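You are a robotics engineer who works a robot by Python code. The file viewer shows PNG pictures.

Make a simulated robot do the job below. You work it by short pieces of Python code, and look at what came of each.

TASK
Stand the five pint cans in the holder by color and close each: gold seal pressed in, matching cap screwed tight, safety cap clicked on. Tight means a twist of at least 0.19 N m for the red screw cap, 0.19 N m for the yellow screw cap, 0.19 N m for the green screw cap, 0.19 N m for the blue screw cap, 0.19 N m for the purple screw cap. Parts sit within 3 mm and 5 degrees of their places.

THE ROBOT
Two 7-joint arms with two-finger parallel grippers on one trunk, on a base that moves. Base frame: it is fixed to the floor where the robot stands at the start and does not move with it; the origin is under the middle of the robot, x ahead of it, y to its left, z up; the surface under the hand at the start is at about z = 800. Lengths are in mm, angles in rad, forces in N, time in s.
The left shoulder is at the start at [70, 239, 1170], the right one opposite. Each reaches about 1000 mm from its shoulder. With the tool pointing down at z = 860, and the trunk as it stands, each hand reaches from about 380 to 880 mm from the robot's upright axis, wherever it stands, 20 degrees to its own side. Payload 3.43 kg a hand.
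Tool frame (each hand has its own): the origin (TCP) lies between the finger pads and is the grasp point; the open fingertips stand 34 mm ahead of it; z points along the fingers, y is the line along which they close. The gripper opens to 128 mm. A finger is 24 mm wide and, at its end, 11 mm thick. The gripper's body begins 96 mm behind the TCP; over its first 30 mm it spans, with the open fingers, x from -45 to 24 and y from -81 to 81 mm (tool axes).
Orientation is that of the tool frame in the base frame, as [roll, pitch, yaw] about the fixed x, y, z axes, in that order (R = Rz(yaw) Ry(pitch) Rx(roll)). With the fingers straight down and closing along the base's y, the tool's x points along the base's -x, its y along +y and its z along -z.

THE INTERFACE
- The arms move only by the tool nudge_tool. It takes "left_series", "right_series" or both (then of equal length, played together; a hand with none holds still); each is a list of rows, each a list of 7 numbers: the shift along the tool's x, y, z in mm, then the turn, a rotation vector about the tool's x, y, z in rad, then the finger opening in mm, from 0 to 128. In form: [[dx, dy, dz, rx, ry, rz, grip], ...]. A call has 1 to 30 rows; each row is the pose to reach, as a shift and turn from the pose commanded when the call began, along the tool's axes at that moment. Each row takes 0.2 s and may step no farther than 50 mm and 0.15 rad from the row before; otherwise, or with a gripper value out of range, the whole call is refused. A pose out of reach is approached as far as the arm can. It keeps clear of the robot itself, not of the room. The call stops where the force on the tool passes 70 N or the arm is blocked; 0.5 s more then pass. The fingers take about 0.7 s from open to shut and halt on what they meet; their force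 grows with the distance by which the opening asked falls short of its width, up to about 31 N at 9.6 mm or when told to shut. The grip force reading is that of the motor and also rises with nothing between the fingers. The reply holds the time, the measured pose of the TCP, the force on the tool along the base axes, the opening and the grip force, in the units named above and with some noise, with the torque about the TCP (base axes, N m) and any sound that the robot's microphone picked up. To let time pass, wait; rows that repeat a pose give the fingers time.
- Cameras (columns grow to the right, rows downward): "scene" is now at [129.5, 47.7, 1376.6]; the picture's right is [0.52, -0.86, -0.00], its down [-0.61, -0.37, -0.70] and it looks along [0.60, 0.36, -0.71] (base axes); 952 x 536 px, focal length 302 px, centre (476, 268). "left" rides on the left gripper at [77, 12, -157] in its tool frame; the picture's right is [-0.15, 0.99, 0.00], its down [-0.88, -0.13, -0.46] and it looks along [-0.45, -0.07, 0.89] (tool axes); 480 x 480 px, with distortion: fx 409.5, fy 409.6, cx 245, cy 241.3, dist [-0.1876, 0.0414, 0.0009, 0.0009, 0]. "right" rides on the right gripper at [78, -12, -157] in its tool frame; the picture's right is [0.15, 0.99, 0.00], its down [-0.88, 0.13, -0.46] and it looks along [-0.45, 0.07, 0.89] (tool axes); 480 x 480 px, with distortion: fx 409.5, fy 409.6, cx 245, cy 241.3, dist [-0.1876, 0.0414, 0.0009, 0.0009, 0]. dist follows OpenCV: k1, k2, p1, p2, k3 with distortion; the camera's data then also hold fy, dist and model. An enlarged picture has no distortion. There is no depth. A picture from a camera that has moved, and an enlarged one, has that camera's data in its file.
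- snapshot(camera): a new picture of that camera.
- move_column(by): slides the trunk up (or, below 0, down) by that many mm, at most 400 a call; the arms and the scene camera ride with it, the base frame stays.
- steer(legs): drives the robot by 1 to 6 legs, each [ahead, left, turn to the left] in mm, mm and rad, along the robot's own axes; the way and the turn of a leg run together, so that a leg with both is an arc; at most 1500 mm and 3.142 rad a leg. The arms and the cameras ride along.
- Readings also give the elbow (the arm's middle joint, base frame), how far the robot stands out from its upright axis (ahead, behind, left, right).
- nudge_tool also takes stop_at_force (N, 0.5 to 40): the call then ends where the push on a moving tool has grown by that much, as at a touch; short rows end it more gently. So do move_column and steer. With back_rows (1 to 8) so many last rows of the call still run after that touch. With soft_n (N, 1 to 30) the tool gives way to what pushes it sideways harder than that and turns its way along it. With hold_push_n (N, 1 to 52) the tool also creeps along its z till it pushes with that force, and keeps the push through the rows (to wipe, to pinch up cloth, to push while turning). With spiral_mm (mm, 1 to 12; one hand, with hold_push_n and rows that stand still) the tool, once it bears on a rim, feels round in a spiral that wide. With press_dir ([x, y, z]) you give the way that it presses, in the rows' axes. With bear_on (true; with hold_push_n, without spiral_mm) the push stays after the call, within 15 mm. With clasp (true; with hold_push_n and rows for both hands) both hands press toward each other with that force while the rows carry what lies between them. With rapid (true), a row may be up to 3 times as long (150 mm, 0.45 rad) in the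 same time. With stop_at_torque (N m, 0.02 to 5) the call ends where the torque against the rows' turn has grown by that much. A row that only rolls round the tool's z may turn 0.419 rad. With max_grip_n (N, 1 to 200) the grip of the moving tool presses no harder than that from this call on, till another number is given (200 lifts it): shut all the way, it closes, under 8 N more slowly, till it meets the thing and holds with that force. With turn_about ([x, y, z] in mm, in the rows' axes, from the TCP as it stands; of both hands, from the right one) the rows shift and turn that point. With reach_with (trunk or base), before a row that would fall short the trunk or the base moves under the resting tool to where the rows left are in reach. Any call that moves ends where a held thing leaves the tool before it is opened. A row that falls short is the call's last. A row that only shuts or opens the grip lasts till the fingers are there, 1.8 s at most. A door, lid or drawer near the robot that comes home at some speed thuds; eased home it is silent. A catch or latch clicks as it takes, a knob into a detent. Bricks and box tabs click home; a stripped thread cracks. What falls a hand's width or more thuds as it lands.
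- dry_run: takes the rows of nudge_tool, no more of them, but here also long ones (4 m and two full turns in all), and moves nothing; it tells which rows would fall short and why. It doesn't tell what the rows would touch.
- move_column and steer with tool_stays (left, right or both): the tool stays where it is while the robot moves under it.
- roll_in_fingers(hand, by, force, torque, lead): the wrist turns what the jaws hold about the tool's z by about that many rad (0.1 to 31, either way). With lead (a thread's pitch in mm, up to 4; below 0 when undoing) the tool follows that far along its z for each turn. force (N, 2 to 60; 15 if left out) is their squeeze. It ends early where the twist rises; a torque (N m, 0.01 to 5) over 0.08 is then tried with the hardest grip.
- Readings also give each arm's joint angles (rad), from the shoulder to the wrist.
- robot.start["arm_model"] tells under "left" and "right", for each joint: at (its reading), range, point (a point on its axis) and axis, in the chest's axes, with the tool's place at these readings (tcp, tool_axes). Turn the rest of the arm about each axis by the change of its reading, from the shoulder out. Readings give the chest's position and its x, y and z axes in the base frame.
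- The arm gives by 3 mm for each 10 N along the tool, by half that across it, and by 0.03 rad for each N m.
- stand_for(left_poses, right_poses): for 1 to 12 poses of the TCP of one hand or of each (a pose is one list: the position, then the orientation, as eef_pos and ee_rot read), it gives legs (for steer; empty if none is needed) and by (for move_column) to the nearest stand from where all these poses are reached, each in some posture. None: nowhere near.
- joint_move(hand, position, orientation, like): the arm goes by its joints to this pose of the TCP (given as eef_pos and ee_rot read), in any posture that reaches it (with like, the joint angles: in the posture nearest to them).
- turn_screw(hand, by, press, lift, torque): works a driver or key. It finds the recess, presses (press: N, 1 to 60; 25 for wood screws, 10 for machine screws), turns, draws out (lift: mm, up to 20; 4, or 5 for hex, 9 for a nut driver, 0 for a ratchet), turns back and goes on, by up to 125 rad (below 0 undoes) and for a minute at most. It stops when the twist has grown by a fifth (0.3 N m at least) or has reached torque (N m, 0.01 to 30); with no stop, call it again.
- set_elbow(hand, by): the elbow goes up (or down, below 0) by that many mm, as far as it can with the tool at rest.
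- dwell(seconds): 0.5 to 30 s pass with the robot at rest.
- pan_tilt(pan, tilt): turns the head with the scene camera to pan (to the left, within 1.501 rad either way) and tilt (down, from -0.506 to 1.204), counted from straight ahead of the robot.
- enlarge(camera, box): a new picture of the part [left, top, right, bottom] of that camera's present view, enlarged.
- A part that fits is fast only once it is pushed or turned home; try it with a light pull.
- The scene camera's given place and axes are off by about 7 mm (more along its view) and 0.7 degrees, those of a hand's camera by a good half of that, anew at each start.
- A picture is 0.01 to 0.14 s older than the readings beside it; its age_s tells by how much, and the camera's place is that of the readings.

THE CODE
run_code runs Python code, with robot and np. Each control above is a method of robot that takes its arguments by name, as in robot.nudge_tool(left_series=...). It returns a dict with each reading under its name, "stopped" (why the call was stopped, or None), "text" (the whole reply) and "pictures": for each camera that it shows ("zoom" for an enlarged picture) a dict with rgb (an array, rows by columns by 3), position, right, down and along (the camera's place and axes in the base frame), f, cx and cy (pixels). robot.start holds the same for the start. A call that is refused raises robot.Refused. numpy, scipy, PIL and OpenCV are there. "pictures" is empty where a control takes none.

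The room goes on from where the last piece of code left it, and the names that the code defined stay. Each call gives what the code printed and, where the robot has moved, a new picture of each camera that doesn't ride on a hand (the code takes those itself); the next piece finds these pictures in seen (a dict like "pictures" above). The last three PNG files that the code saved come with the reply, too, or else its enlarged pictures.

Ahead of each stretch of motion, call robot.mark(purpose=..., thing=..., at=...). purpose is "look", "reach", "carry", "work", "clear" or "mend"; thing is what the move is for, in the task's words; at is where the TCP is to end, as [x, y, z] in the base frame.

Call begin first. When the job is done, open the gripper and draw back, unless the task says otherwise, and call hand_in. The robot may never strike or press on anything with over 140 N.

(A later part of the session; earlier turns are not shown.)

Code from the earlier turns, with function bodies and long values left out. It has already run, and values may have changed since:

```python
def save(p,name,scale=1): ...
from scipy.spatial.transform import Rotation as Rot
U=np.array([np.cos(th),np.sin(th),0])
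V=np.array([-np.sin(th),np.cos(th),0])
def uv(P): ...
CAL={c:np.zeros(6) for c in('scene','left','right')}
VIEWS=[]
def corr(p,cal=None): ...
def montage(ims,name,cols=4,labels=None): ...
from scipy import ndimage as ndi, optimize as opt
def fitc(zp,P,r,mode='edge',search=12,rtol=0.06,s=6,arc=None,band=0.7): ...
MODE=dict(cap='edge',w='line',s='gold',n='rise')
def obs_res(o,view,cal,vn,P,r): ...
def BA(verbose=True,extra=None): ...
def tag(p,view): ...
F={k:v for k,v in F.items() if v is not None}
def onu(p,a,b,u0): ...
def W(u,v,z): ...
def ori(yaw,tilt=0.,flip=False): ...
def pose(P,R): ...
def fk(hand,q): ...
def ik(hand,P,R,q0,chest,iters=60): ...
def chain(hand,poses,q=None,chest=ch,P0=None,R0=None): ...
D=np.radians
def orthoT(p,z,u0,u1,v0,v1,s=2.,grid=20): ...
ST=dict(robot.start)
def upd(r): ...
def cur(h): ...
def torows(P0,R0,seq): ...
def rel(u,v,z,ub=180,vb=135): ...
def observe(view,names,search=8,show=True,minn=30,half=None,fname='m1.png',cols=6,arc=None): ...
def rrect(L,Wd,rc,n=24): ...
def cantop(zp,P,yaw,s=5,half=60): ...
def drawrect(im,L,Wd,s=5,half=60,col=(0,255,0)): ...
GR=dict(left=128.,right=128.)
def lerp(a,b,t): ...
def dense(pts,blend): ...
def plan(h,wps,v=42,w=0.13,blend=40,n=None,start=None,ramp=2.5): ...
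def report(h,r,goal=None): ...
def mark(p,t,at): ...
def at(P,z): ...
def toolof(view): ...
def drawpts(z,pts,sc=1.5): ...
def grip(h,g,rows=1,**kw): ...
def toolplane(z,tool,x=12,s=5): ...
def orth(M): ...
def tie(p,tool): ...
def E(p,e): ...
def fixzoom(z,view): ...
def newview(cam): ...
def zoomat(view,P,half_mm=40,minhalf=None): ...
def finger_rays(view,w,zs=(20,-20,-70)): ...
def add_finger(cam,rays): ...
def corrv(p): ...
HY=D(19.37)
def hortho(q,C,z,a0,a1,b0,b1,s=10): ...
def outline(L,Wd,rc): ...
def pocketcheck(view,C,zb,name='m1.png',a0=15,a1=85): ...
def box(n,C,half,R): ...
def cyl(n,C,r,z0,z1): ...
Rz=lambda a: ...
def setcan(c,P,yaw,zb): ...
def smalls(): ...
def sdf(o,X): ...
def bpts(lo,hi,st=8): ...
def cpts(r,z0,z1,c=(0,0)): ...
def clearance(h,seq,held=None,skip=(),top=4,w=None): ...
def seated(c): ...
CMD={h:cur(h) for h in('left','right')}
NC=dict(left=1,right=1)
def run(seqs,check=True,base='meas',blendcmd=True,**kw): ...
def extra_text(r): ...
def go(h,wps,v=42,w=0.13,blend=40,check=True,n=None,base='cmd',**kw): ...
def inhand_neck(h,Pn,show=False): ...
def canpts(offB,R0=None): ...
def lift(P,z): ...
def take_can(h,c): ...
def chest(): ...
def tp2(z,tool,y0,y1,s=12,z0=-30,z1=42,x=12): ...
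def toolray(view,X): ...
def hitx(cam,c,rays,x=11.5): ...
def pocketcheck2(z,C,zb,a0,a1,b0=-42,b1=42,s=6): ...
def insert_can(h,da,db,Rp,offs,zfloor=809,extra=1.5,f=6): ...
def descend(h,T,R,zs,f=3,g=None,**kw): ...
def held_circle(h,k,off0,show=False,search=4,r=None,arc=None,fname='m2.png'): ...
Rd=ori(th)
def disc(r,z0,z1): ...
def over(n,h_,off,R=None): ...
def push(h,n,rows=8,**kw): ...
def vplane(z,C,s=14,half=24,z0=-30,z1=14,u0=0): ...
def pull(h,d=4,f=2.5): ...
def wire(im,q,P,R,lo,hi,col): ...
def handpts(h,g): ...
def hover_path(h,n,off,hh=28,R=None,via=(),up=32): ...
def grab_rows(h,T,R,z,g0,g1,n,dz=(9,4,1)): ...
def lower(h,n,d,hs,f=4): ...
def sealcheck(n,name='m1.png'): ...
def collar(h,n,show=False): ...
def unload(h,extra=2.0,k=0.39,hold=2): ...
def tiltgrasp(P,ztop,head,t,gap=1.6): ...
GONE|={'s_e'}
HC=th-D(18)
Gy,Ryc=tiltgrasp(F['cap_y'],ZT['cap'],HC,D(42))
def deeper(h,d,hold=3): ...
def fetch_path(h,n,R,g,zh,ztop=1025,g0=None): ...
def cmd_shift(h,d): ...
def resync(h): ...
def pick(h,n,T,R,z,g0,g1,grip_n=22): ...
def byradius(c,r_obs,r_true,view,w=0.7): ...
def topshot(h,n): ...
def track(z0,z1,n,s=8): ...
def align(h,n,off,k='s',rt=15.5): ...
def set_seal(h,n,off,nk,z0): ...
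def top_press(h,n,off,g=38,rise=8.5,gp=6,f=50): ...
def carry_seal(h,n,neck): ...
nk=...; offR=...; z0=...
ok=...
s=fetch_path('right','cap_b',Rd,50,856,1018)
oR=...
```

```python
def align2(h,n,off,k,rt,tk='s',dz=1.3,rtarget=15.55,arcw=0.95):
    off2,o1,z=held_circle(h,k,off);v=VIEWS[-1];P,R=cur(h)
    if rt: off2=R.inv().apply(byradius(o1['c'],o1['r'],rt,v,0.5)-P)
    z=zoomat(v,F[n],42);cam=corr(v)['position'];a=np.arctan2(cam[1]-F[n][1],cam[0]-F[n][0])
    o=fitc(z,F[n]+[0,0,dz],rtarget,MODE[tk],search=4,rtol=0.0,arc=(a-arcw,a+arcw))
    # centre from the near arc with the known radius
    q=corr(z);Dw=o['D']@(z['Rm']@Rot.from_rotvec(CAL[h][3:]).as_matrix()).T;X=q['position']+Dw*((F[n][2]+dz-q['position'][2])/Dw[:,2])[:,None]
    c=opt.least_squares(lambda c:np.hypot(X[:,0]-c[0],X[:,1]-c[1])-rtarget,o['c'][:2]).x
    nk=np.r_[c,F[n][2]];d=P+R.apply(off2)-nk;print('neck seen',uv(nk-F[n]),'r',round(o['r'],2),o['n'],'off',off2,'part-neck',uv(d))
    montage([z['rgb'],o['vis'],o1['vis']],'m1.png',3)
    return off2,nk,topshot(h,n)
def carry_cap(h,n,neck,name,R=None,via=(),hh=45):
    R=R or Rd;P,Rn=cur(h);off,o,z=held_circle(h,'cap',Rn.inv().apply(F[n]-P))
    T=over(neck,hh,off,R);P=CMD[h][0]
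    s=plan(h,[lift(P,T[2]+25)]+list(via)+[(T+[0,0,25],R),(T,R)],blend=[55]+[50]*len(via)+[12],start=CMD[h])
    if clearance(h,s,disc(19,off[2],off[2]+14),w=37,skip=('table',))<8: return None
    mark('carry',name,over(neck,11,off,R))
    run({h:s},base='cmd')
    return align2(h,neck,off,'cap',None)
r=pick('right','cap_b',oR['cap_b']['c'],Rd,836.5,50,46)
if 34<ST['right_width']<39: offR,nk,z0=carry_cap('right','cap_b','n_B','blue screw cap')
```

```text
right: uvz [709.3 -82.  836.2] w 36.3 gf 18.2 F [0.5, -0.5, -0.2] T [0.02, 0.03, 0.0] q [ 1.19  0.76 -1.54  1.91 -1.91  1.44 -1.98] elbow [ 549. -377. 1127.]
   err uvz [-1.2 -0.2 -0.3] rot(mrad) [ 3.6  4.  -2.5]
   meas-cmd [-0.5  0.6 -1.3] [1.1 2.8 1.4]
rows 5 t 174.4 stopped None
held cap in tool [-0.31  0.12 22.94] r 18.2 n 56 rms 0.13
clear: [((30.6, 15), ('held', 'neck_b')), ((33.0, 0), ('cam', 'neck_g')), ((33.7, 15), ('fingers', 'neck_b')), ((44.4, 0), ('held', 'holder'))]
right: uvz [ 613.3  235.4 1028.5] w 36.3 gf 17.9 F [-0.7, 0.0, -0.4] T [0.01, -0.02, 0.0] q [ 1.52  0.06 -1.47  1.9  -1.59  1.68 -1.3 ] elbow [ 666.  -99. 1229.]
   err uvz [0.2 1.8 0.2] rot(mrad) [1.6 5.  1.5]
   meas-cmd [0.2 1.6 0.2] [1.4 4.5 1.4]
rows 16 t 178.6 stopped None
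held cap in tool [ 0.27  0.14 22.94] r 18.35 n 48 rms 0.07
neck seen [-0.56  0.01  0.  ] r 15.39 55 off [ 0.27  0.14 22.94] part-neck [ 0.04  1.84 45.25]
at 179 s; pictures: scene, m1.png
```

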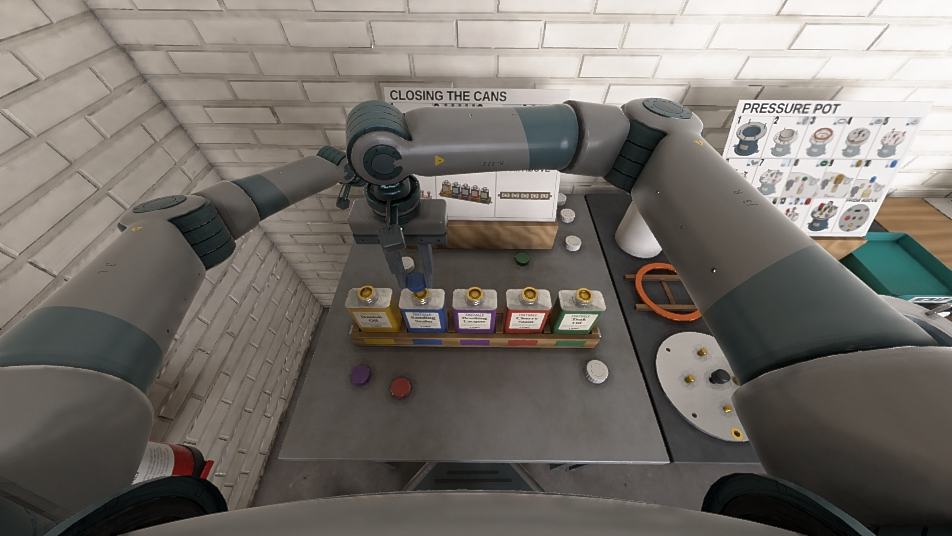

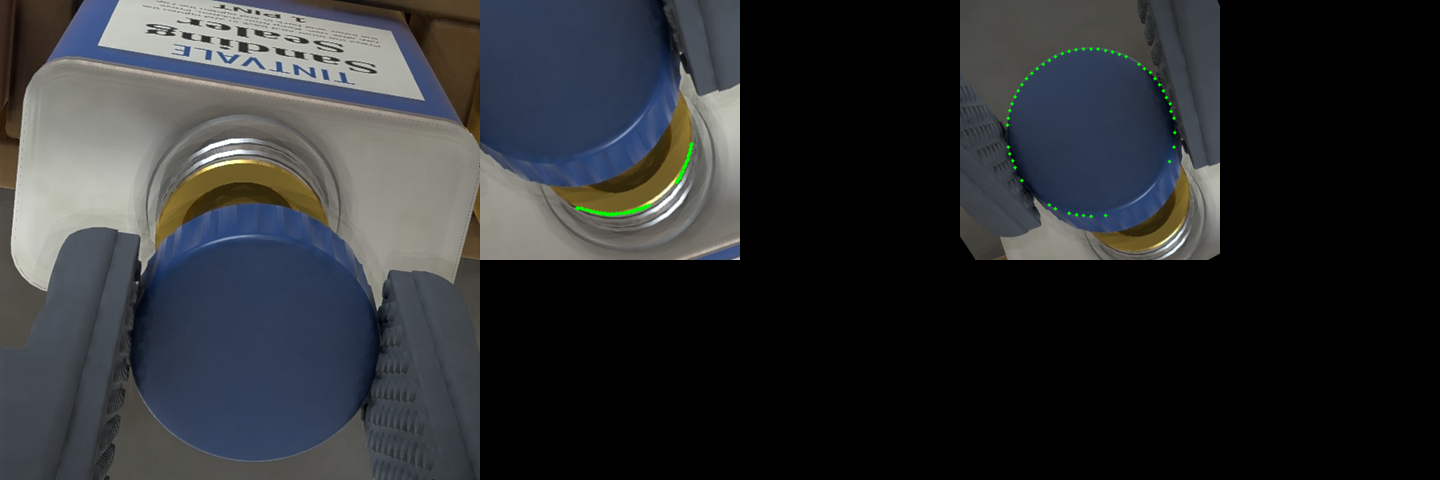

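```python
def set_cap(h,n,off,nk,z0,name,Rt=None,h1=19,hs=(17,15.5,14,12.5,11,9.5,8,6.5,5,3.5,2),f=4):
    mark('carry',name,over(n,8,off,Rt))
    P,R=cur(h);Rt=Rt or Rd;T=nk+[0,0,h1]-Rt.apply(off)
    run({h:plan(h,[(T,Rt)],v=14)})
    dv,mx=track(z0,topshot(h,n),n);P,R=cur(h)
    if mx<0.6: dv=dv*0;print('no track')
    d2=P+R.apply(off)-(nk+dv);print('part-neck',uv(d2))
    if np.hypot(*d2[:2])>3: return None
    return lower(h,n,d2,hs,f)
hh=set_cap('right','n_B',offR,nk,z0,'blue screw cap')
vR=newview('right');z=zoomat(vR,F['n_B'],42);ims=sealcheck('n_B');montage(ims+[z['rgb']],'m1.png',3)
```

```text
right: uvz [ 613.1  230.6 1002.9] w 36.3 gf 18.5 F [0.5, -0.4, -0.1] T [0.04, 0.0, 0.01] q [ 1.49  0.07 -1.5   1.92 -1.64  1.66 -1.3 ] elbow [ 665. -101. 1216.]
   err uvz [-0.1 -3.   0.6] rot(mrad) [-2.6 -8.   2.5]
   meas-cmd [-0.1 -1.2  0.8] [-1.  -3.1  3.5]
rows 5 t 180.0 stopped None
track [ 0.36 -1.75  0.  ] 0.91
part-neck [-0.27 -1.31 19.64]
right: uvz [613.5 232.6 992.3] w 36.3 gf 18.5 F [-0.2, -0.8, 1.2] T [0.03, 0.05, 0.0] q [ 1.47  0.07 -1.52  1.91 -1.66  1.65 -1.3 ] elbow [ 663. -103. 1208.]
   err uvz [0.1 0.7 7. ] rot(mrad) [4.2 3.  2. ]
   meas-cmd [ 0.1 -0.5  0. ] [ 2.8 -0.1  5. ]
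rows 11 t 182.4 stopped stopped in row 9 (right hand): the force on the tool changed by as much as was asked; the commanded pose now lies on the row's line, as far along as the tool got
height over lip 9.0
at 182 s; pictures: scene, m1.png
```

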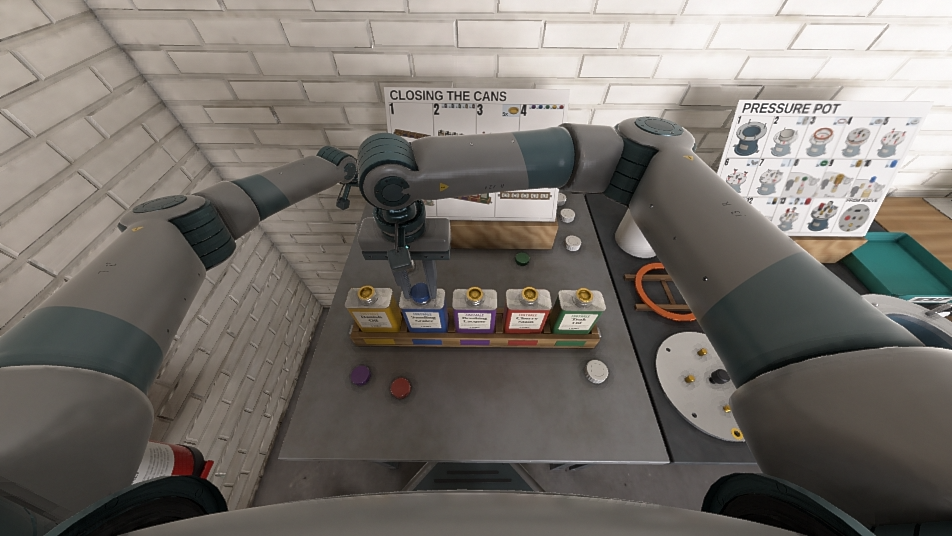

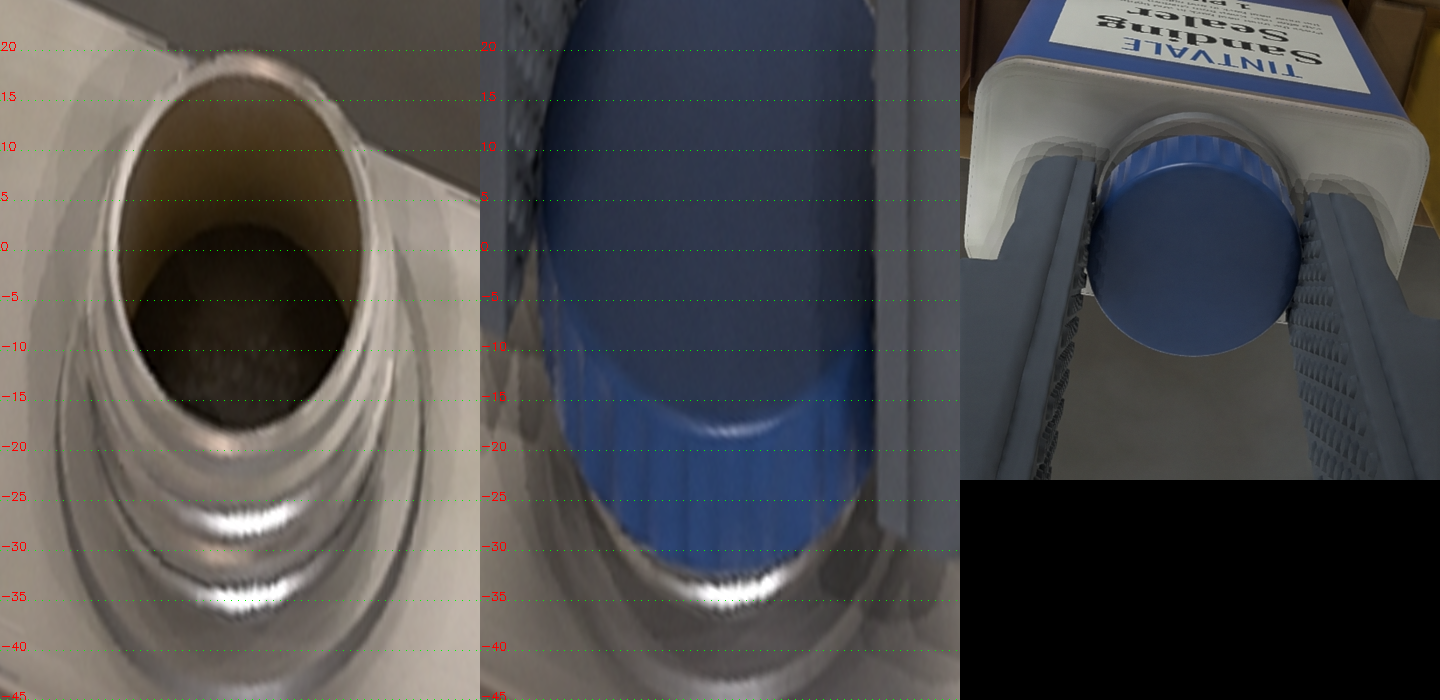

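```python
mark('work','blue screw cap',over('n_B',3,offR))
P0,R0=cur('right')
r=upd(robot.roll_in_fingers(hand='right',by=16,force=20,torque=0.28,lead=4));report('right',r);print(r['stopped'],r['time_s']);extra_text(r)
P,R=cur('right');print('moved',uv(P-P0),'turn',(R0.inv()*R).as_rotvec(),r["right joints allow a turn about the tool's z of"] if "right joints allow a turn about the tool's z of" in r else None)
vR=newview('right');z=zoomat(vR,F['n_B'],42);ims=sealcheck('n_B');montage(ims+[z['rgb']],'m1.png',3)
```

```text
right: uvz [612.5 232.9 990. ] w 56.1 gf 0.0 F [0.2, -0.5, -0.3] T [0.01, 0.0, -0.01] q [ 1.44  0.06 -1.5   1.91 -1.68  1.68  0.4 ] elbow [ 662. -100. 1196.]
the twist at the wrist rose to the torque asked for 216.8
   >> fingers rolled: 7.592
   >> strokes: 5
   >> stopped: the twist at the wrist rose to the torque asked for
moved [-0.97  0.25 -2.3 ] turn [ 0.01 -0.01  1.71] None
at 217 s; pictures: scene, m1.png
```

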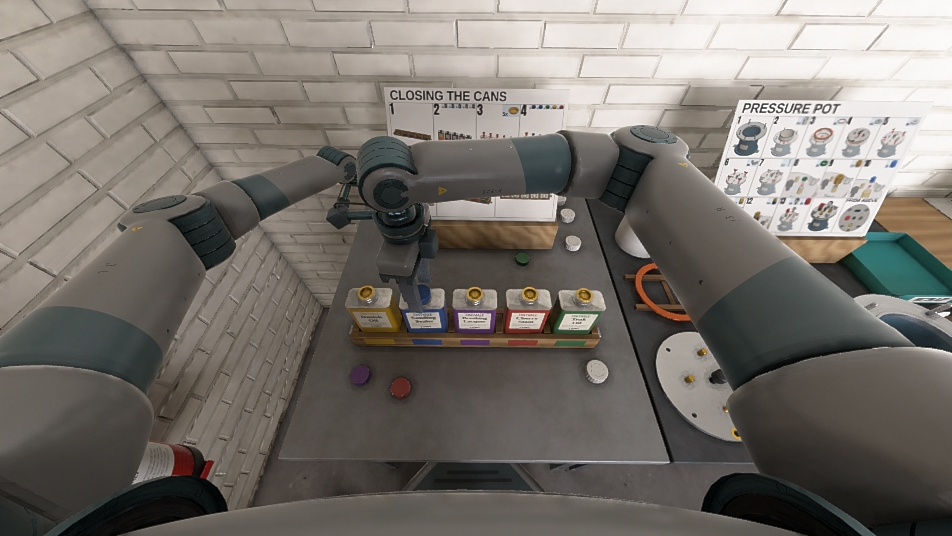

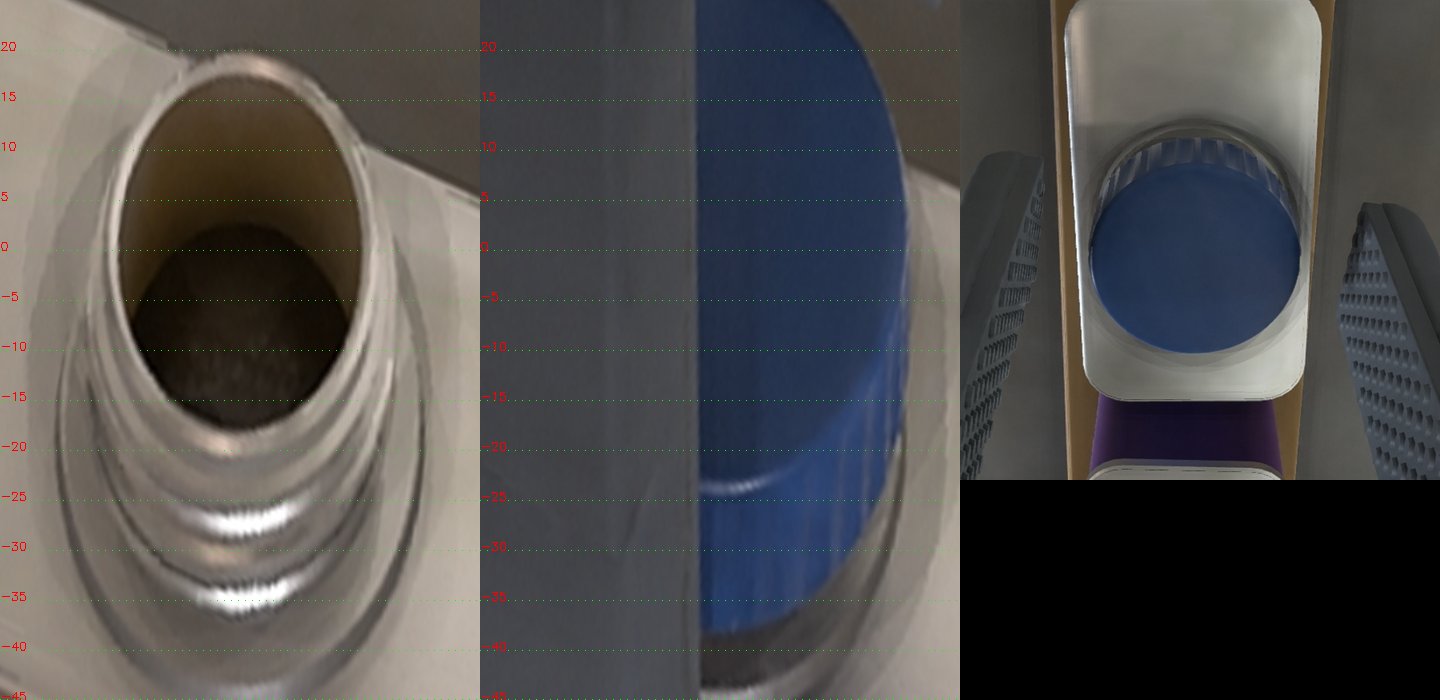

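```python
def after_roll(h):
    CMD[h]=cur(h);NC[h]=1;GR[h]=ST[h+'_width']
def capped(c,top,r=19): cyl('neck_'+c,F['n_'+c.upper()],r,942,960.3+top)
after_roll('right');capped('b',3.5)
sr=fetch_path('right','cap_g',Rd,50,856,1020)
vL=newview('left');oL=observe(vL,['cap_y'],minn=100,show=False);Pl,Rl=cur('left')
Gy,_=tiltgrasp(oL['cap_y']['c'],0,HC,D(42),gap=6);print(uv(Gy),uv(Pl))
sl=plan('left',[(Gy,Ryc)],v=8);sl=[(Pl,Rl,52)]*(len(sr)-len(sl))+sl
sl=[(CMD['left'][0]+(p-Pl),CMD['left'][1],g) for p,R_,g in sl]
if clearance('right',sr,skip=('table','cap_g'))>6:
    mark('reach','green screw cap',at(F['cap_g'],837))
    r=run({'right':sr,'left':sl},base='cmd')
    vR=newview('right');oR=observe(vR,['cap_g'],minn=100,show=False)
    P,R=cur('right');e=R.inv().apply(oR['cap_g']['c']-P);print('cap in tool',e)
    vL=newview('left');oL=observe(vL,['cap_y'],minn=100,show=False);P,R=cur('left');print('yellow cap - finger corner',uv(oL['cap_y']['c']-P-R.apply([12,0,34])),R.inv().apply(oL['cap_y']['c']-P))
    montage([zoomat(vL,F['cap_y'],45)['rgb'],oL['cap_y']['vis'],oR['cap_g']['vis']],'m1.png',3)
```

```text
cap_y 101 [-3.  -1.1] 18.6 61 | 
[1064.98  404.2   838.7 ] [1068.66  402.36  859.2 ]
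clear: [((8.4, 0), ('fingers', 'neck_b')), ((21.6, 0), ('fingers', 'can_b')), ((28.4, 4), ('fingers', 'neck_p')), ((33.0, 15), ('fingers', 'block'))]
right: uvz [825.2   0.5 852.8] w 50.5 gf 0.0 F [-0.1, 0.4, 0.1] T [0.01, 0.01, 0.0] q [ 1.3   0.47 -1.56  1.48 -1.8   1.44 -2.11] elbow [ 620. -270. 1146.]
   err uvz [ 1.2  0.4 -3.2] rot(mrad) [ 1.6 -1.  -1.5]
   meas-cmd [ 0.6  0.2 -1.6] [ 0.8 -0.5 -0.7]
left: uvz [1062.5  403.2  841. ] w 52.1 gf 0.1 F [-0.2, 0.2, -0.1] T [0.02, -0.01, 0.08] q [ 1.21  0.51 -1.49  0.93  1.23 -0.58  0.2 ] elbow [ 600.  558. 1116.]
   err uvz [-1.1 -1.7  2.4] rot(mrad) [ 1.3 -0.4  2.6]
   meas-cmd [-0.7 -1.2  1.6] [ 0.9 -0.3  1.7]
rows 19 t 221.9 stopped None
cap_g 102 [0.1 0.6] 18.41 57 | 
cap in tool [ 0.96  0.01 39.54]
cap_y 103 [-1.5 -1.6] 18.62 49 | 
yellow cap - finger corner [ 3.62 -0.04  5.56] [ 5.71  1.08 32.19]
at 222 s; pictures: scene, m1.png
```

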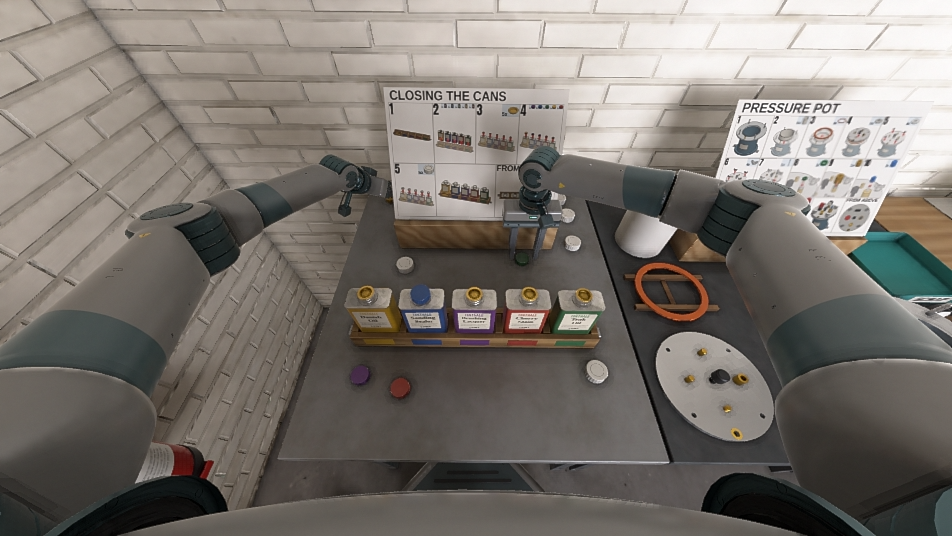

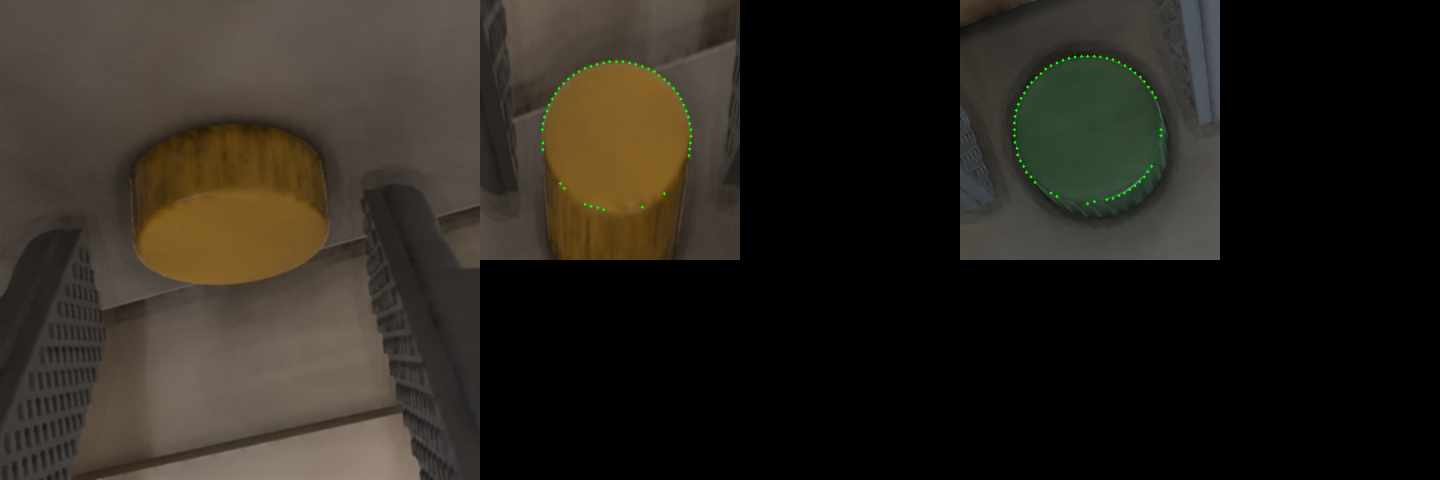

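```python
mark('reach','yellow screw cap',Gy)
P,R=cur('left');T=P+U*3.3+V*0.6
r=descend('left',T,R,[P[2]-x for x in(3,5,6.5,8,9.5,11,12.5)],3)
P,R=cur('left');zc=(P+R.apply([12,0,34]))[2];print('corner z',zc)
vL=newview('left');F['cap_y'][2]=zc+13.9-0.3
oL=observe(vL,['cap_y'],minn=100,show=False);print('yellow cap - finger corner',uv(oL['cap_y']['c']-P-R.apply([12,0,34])),R.inv().apply(oL['cap_y']['c']-P))
montage([zoomat(vL,F['cap_y'],45)['rgb'],oL['cap_y']['vis']],'m1.png',3)
```

```text
left: uvz [1066.8  404.1  833.7] w 52.1 gf 0.1 F [-0.8, -0.8, 1.2] T [-0.06, -0.02, 0.0] q [ 1.2   0.5  -1.48  0.89  1.26 -0.56  0.16] elbow [ 602.  549. 1109.]
   err uvz [1.1 0.3 5.2] rot(mrad) [-0.7  0.2 -0.7]
   meas-cmd [ 0.2 -0.7  0. ] [ 0.1 -0.   0.8]
rows 7 t 223.7 stopped stopped in row 7 (left hand): the force on the tool changed by as much as was asked; the commanded pose now lies on the row's line, as far along as the tool got
corner z 800.4029835227641
cap_y 104 [-2.2 -1.1] 18.35 50 | 
yellow cap - finger corner [-1.18 -0.14 13.6 ] [ 3.7  -0.49 23.17]
at 224 s; pictures: scene, m1.png
```

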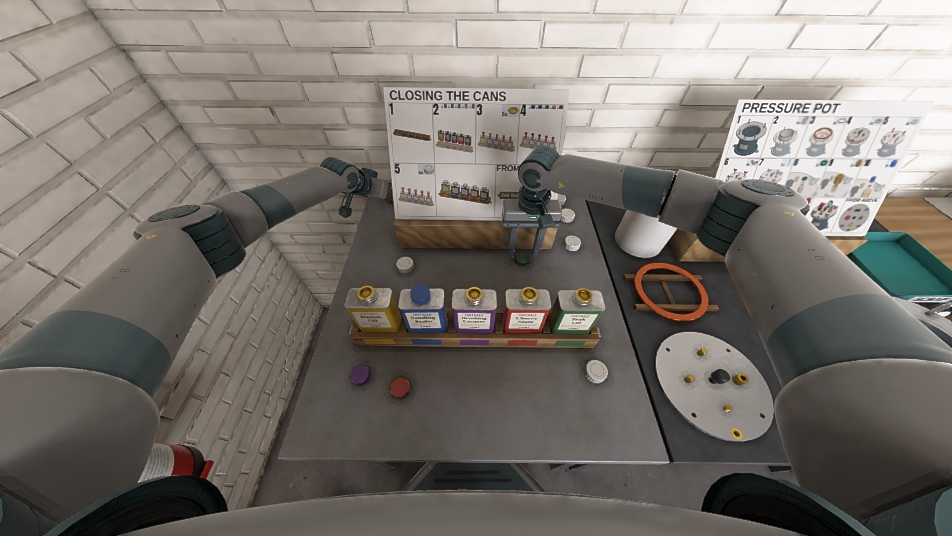

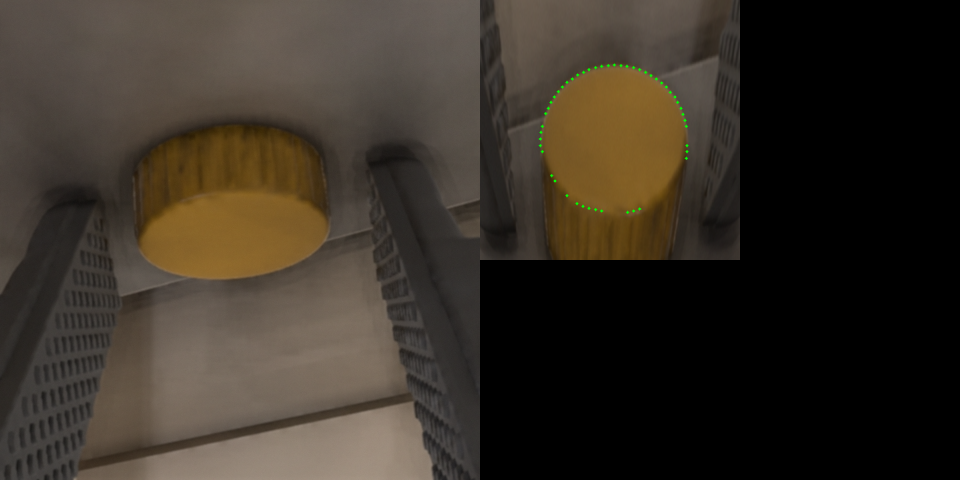

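```python
Pl,Rl=cur('left');Pr,Rr=cur('right');T=oR['cap_g']['c'];dz=Pr[2]-836.8
sr=[(at(T,836.8+dz*.6),Rd,50),(at(T,836.8+dz*.25),Rd,50),(at(T,836.8),Rd,46),(at(T,836.8),Rd,0),(at(T,836.8),Rd,0),(at(T,836.8),Rd,0)]
sl=[(Pl+[0,0,1.0],Rl,g) for g in(52,48,46,0,0,0)]
r=run({'left':sl,'right':sr},max_grip_n=22);GONE|={'cap_y','cap_g'};smalls()
P,R=cur('left');offY,o,z=held_circle('left','cap',R.inv().apply(oL['cap_y']['c']-P));Rgy=R
P,R=cur('right');offR,o2,z2=held_circle('right','cap',R.inv().apply(F['cap_g']-P))
montage([z['rgb'],z2['rgb'],o['vis']],'m1.png',3)
# carry plans
pitch=(Ryc.inv()*Rgy).as_rotvec()[1];Rny=ori(HY-D(80),D(42))*Rot.from_rotvec([0,pitch,0]);Rmid=Rz(D(-10))*Ryc*Rot.from_rotvec([0,pitch,0])
T=over('n_Y',45,offY,Rny);P=CMD['left'][0]
sl=plan('left',[lift(P,P[2]+22),(P-Ryc.apply([0,0,90])+[0,0,12],None),(W(830,455,1000),Rmid),(T+[0,0,22],Rny),(T,Rny)],blend=[10,40,80,12],start=CMD['left'])
capL=offY+Rgy.inv().apply(cpts(19,-14,0))
clearance('left',sl,capL,w=37,skip=('table',))
T=over('n_G',45,offR);P=CMD['right'][0]
sr=plan('right',[lift(P,P[2]+60),(W(760,-30,1050),Rd),(T+[0,0,25],Rd),(T,Rd)],blend=[30,70,12],start=CMD['right'],n=len(sl))
clearance('right',sr,disc(19,offR[2],offR[2]+14),w=37,skip=('table',));print(len(sl),len(sr))
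```

```text
left: uvz [1066.4  403.4  834.7] w 36.3 gf 18.4 F [-0.7, -0.3, 0.4] T [-0.01, -0.02, -0.03] q [ 1.2   0.5  -1.48  0.89  1.26 -0.56  0.16] elbow [ 605.  551. 1109.]
   err uvz [-0.5 -0.7  0. ] rot(mrad) [-2.1 -3.5 -0.8]
   meas-cmd [-0.2 -1.1  0. ] [-1.5 -2.9  0. ]
right: uvz [824.7  -1.  836.8] w 36.2 gf 18.4 F [0.1, 0.2, 0.9] T [0.04, 0.01, -0.01] q [ 1.28  0.47 -1.57  1.47 -1.82  1.41 -2.12] elbow [ 620. -269. 1134.]
   err uvz [ 0.4 -1.6  0. ] rot(mrad) [ 2.6 -2.  -1.5]
   meas-cmd [-0.  -0.1 -0.5] [ 3.6 -0.3 -1.5]
rows 6 t 226.0 stopped None
held cap in tool [ 3.6  -0.07 24.68] r 18.17 n 51 rms 0.14
held cap in tool [ 0.45  0.11 23.54] r 18.46 n 58 rms 0.12
clear: [((21.7, 0), ('fingers', 'block')), ((22.7, 0), ('body', 'block')), ((30.8, 16), ('held', 'neck_y')), ((32.0, 2), ('body', 'board'))]
clear: [((25.2, 0), ('held', 'block')), ((30.6, 16), ('held', 'neck_g')), ((32.3, 1), ('fingers', 'block')), ((32.6, 0), ('body', 'board'))]
17 17
at 226 s; pictures: scene, m1.png
```

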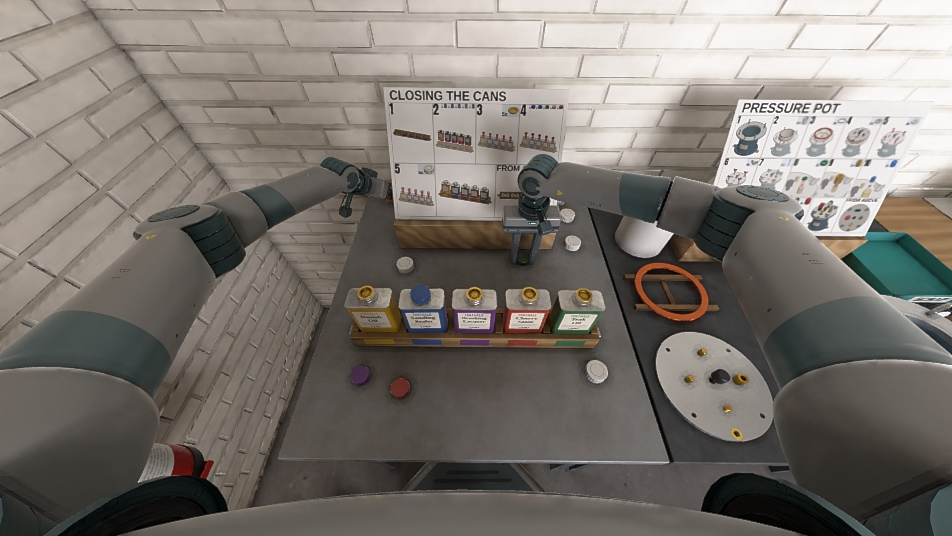

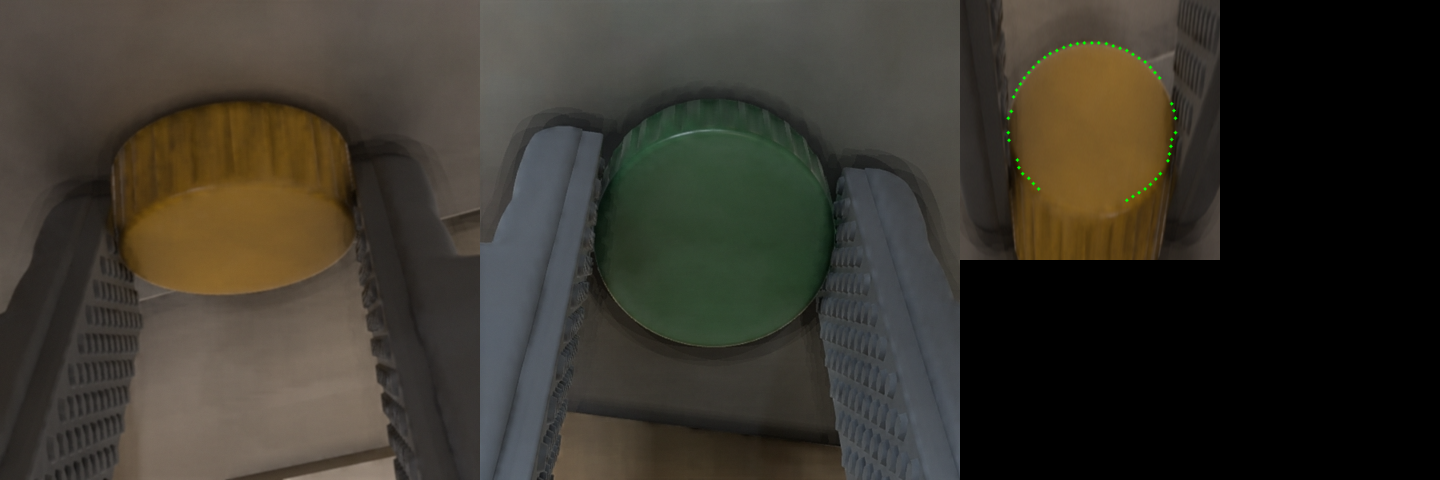

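```python
T=over('n_Y',24,offY,Rny);P=CMD['left'][0]
sl=plan('left',[lift(P,P[2]+22),(P-Ryc.apply([0,0,90])+[0,0,12],None),(W(830,455,1000),Rmid),(T+[0,0,35],Rny),(T,Rny)],blend=[10,40,80,16],start=CMD['left'])
if clearance('left',sl,capL,w=37,skip=('table',))>8:
    mark('carry','green screw cap and yellow screw cap',over('n_G',9,offR))
    r=run({'left':sl,'right':sr},base='cmd')
    offR,nk,z0=align2('right','n_G',offR,'cap',None)
    vL=newview('left');zl=zoomat(vL,F['n_Y']+[0,0,8],42);vS=newview('scene');zs=zoomat(vS,F['n_Y']+[0,0,8],45);save(zl,'c.png',2);save(zs,'d.png')
```

```text
clear: [((10.2, 17), ('held', 'neck_y')), ((11.4, 17), ('fingers', 'neck_y')), ((21.7, 0), ('fingers', 'block')), ((22.6, 0), ('body', 'block'))]
left: uvz [ 613.6  351.5 1002.3] w 36.3 gf 18.8 F [-0.8, -0.5, -0.7] T [-0.02, 0.0, 0.0] q [ 1.33  1.29 -1.51  2.31  1.75 -0.82 -0.53] elbow [ 381.  775. 1214.]
   err uvz [ 0.7  0.3 -2.7] rot(mrad) [4.7 2.  3.5]
   meas-cmd [ 0.6  0.3 -2.3] [3.9 1.7 2.9]
right: uvz [ 609.6  -77.8 1028.8] w 36.2 gf 18.8 F [0.4, 0.3, -0.2] T [0.0, 0.03, -0.03] q [ 1.5   0.86 -1.42  2.34 -1.54  1.67 -1.67] elbow [ 538. -408. 1230.]
   err uvz [-0.7  0.9 -0.1] rot(mrad) [ 3.6 -0.  -4.5]
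   meas-cmd [-0.5  0.6 -0. ] [ 2.7 -0.  -3.4]
rows 18 t 230.9 stopped None
held cap in tool [ 0.77  0.14 23.54] r 18.42 n 50 rms 0.09
neck seen [0.7  0.69 0.  ] r 16.65 49 off [ 0.77  0.14 23.54] part-neck [-1.7   0.28 44.95]
at 231 s; pictures: scene, m1.png, c.png, d.png
```

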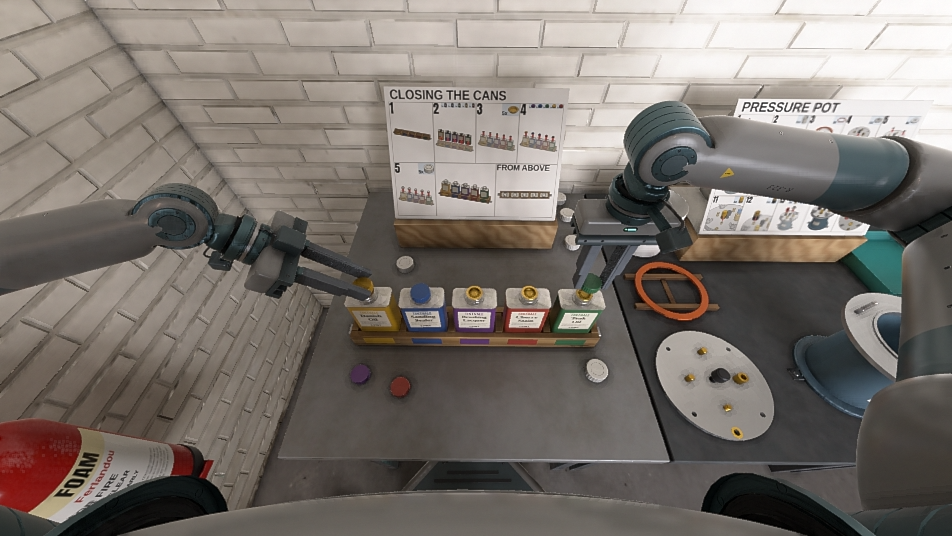

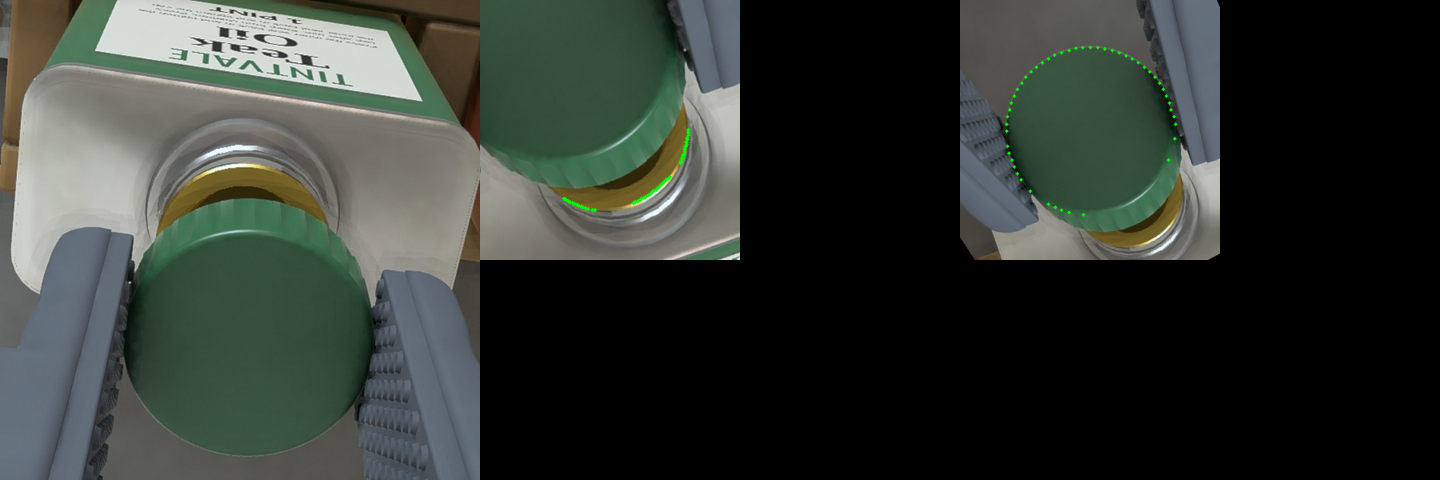

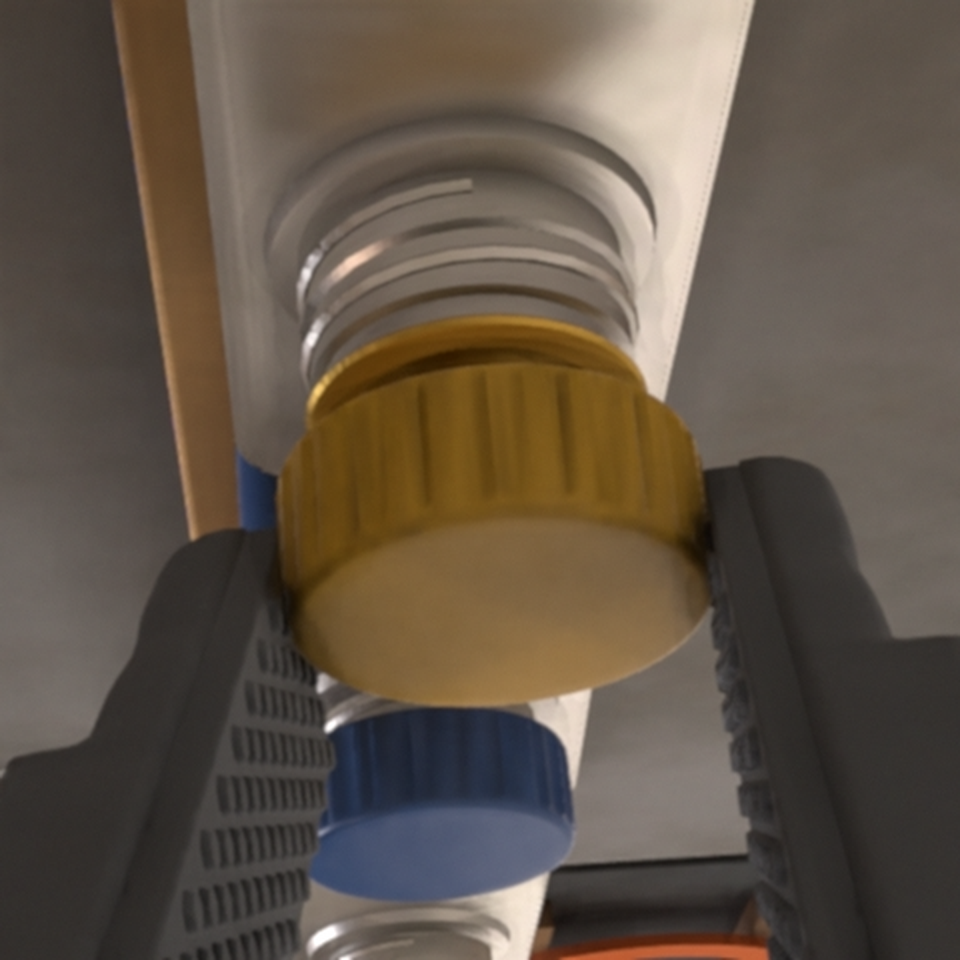

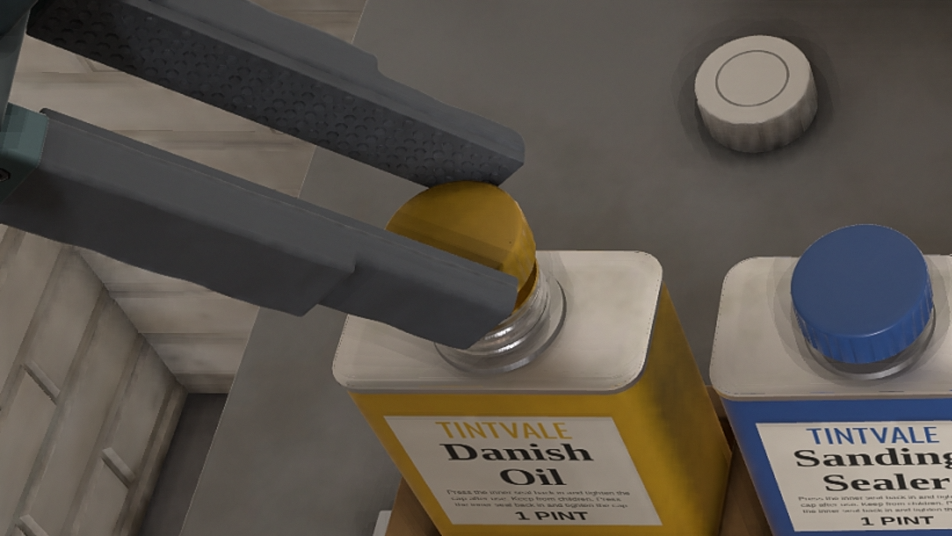

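```python
def fixfit(z,P,r,mode,arc,search=4,band=0.6):
    o=fitc(z,P,r,mode,search=search,rtol=0.0,arc=arc,band=band)
    q=corr(z);Dw=o['D']@(z['Rm']@Rot.from_rotvec(CAL[z['cam']][3:]).as_matrix()).T;X=q['position']+Dw*((P[2]-q['position'][2])/Dw[:,2])[:,None]
    c=opt.least_squares(lambda c:np.hypot(X[:,0]-c[0],X[:,1]-c[1])-r,o['c'][:2],loss='cauchy',f_scale=0.2).x
    o['cf']=np.r_[c,P[2]];o['pos']=q['position'];return o
def camang(z,P):
    c=corr(z)['position'];return np.arctan2(c[1]-P[1],c[0]-P[0])
P,R=cur('left');C=P+R.apply(offY);aL=camang(zl,C);aS=camang(zs,C)
oc1=fixfit(zl,C,18.4,'edge',(aL+np.pi-1.4,aL+np.pi+1.4));oc2=fixfit(zs,C,18.4,'edge',(aS+np.pi-1.3,aS+np.pi+1.3))
on1=fixfit(zl,F['n_Y']+[0,0,1.3],15.55,'gold',(aL-1.1,aL+1.1));ok1=fixfit(zl,F['n_Y']-[0,0,16.7],18.3,'edge',(aL-1.5,aL+1.5),search=3);ok2=fixfit(zs,F['n_Y']-[0,0,16.7],18.3,'edge',(aS-.5,aS+1.7),search=2)
for n_,o_,ref in(('capL',oc1,C),('capS',oc2,C),('sealL',on1,F['n_Y']),('colL',ok1,F['n_Y']),('colS',ok2,F['n_Y'])): print(n_,uv(o_['cf']-ref),round(o_['r'],2),o_['n'])
print('nominal cap-neck',uv(C-F['n_Y']))
def tri2(*os):
    A=np.zeros((3,3));b=np.zeros(3)
    for o in os:
        d=o['cf']-o['pos'];d/=np.linalg.norm(d);M=np.eye(3)-np.outer(d,d);A+=M;b+=M@o['pos']
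    return np.linalg.solve(A,b)
print('stereo cap-collar',uv(tri2(oc1,oc2)-tri2(ok1,ok2)))
montage([o_['vis'] for o_ in(oc1,oc2,on1,ok1,ok2)],'m1.png',5)
```

```text
capL [-0.08  0.66  0.  ] 18.28 48
capS [0.23 2.25 0.  ] 18.0 60
sealL [-0.02  2.32  1.3 ] 15.17 70
colL [ -0.19   2.95 -16.7 ] 18.19 60
colS [  0.94   1.29 -16.7 ] 17.81 55
nominal cap-neck [ 0.69  0.44 21.22]
stereo cap-collar [-0.03  0.82 39.14]
at 231 s; pictures: m1.png
```

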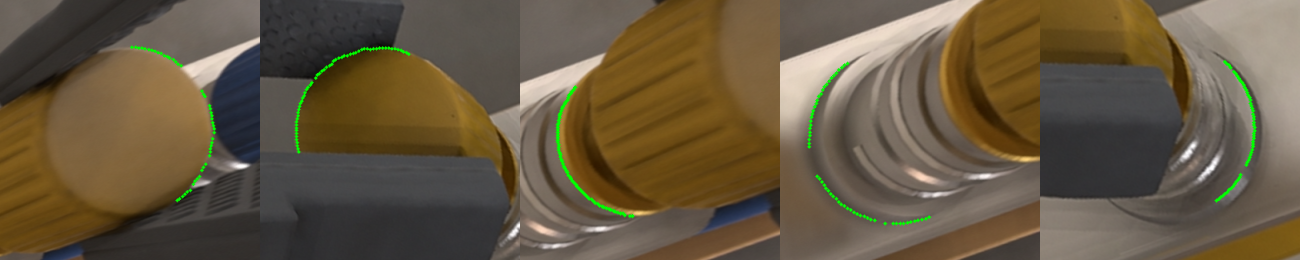

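```python
mark('carry','yellow screw cap',over('n_Y',9,offY,Rny))
hy=lower('left','n_Y',U*0.4+V*0.7+np.array([0,0,22.2]),[19,17,15.5,14,12.5,11,9.5,8,6.5,5,3.5],4)
vL=newview('left');zl=zoomat(vL,F['n_Y'],42)
hg=set_cap('right','n_G',offR,nk,z0,'green screw cap')
vR=newview('right');z=zoomat(vR,F['n_G'],42);montage([zl['rgb'],z['rgb']],'m1.png',2)
```

```text
left: uvz [613.8 350.1 990.5] w 36.3 gf 18.6 F [0.0, -1.0, -0.5] T [0.0, 0.02, 0.0] q [ 1.31  1.28 -1.52  2.31  1.72 -0.81 -0.53] elbow [ 387.  777. 1206.]
   err uvz [ 0.5 -0.7  6.9] rot(mrad) [0.9 0.9 0.3]
   meas-cmd [ 0.9 -0.3 -0. ] [4.1 2.2 2.8]
rows 11 t 233.3 stopped stopped in row 10 (left hand): the force on the tool changed by as much as was asked; the commanded pose now lies on the row's line, as far along as the tool got
height over lip 10.4
right: uvz [ 611.1  -78.4 1003.3] w 36.2 gf 18.2 F [-0.4, 1.0, -0.1] T [0.0, 0.0, -0.03] q [ 1.45  0.87 -1.44  2.33 -1.6   1.65 -1.68] elbow [ 537. -412. 1213.]
   err uvz [-0.1 -0.5  0.4] rot(mrad) [ 3.6 -0.  -4.5]
   meas-cmd [-0.3  0.3  0.2] [ 5.  -0.  -6.3]
rows 5 t 234.9 stopped None
track [-0.12  0.    0.  ] 0.97
part-neck [-0.01 -0.4  19.45]
right: uvz [610.3 -78.  994.1] w 36.2 gf 18.5 F [0.4, -0.4, -0.1] T [-0.02, -0.03, -0.01] q [ 1.43  0.87 -1.45  2.33 -1.63  1.64 -1.68] elbow [ 539. -410. 1206.]
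   err uvz [-0.8  0.   8.2] rot(mrad) [-2.  0.  0.]
   meas-cmd [-0.9  0.3  0. ] [ 2.5 -0.  -5.2]
rows 11 t 237.0 stopped stopped in row 8 (right hand): the force on the tool changed by as much as was asked; the commanded pose now lies on the row's line, as far along as the tool got
height over lip 10.2
at 237 s; pictures: scene, m1.png
```

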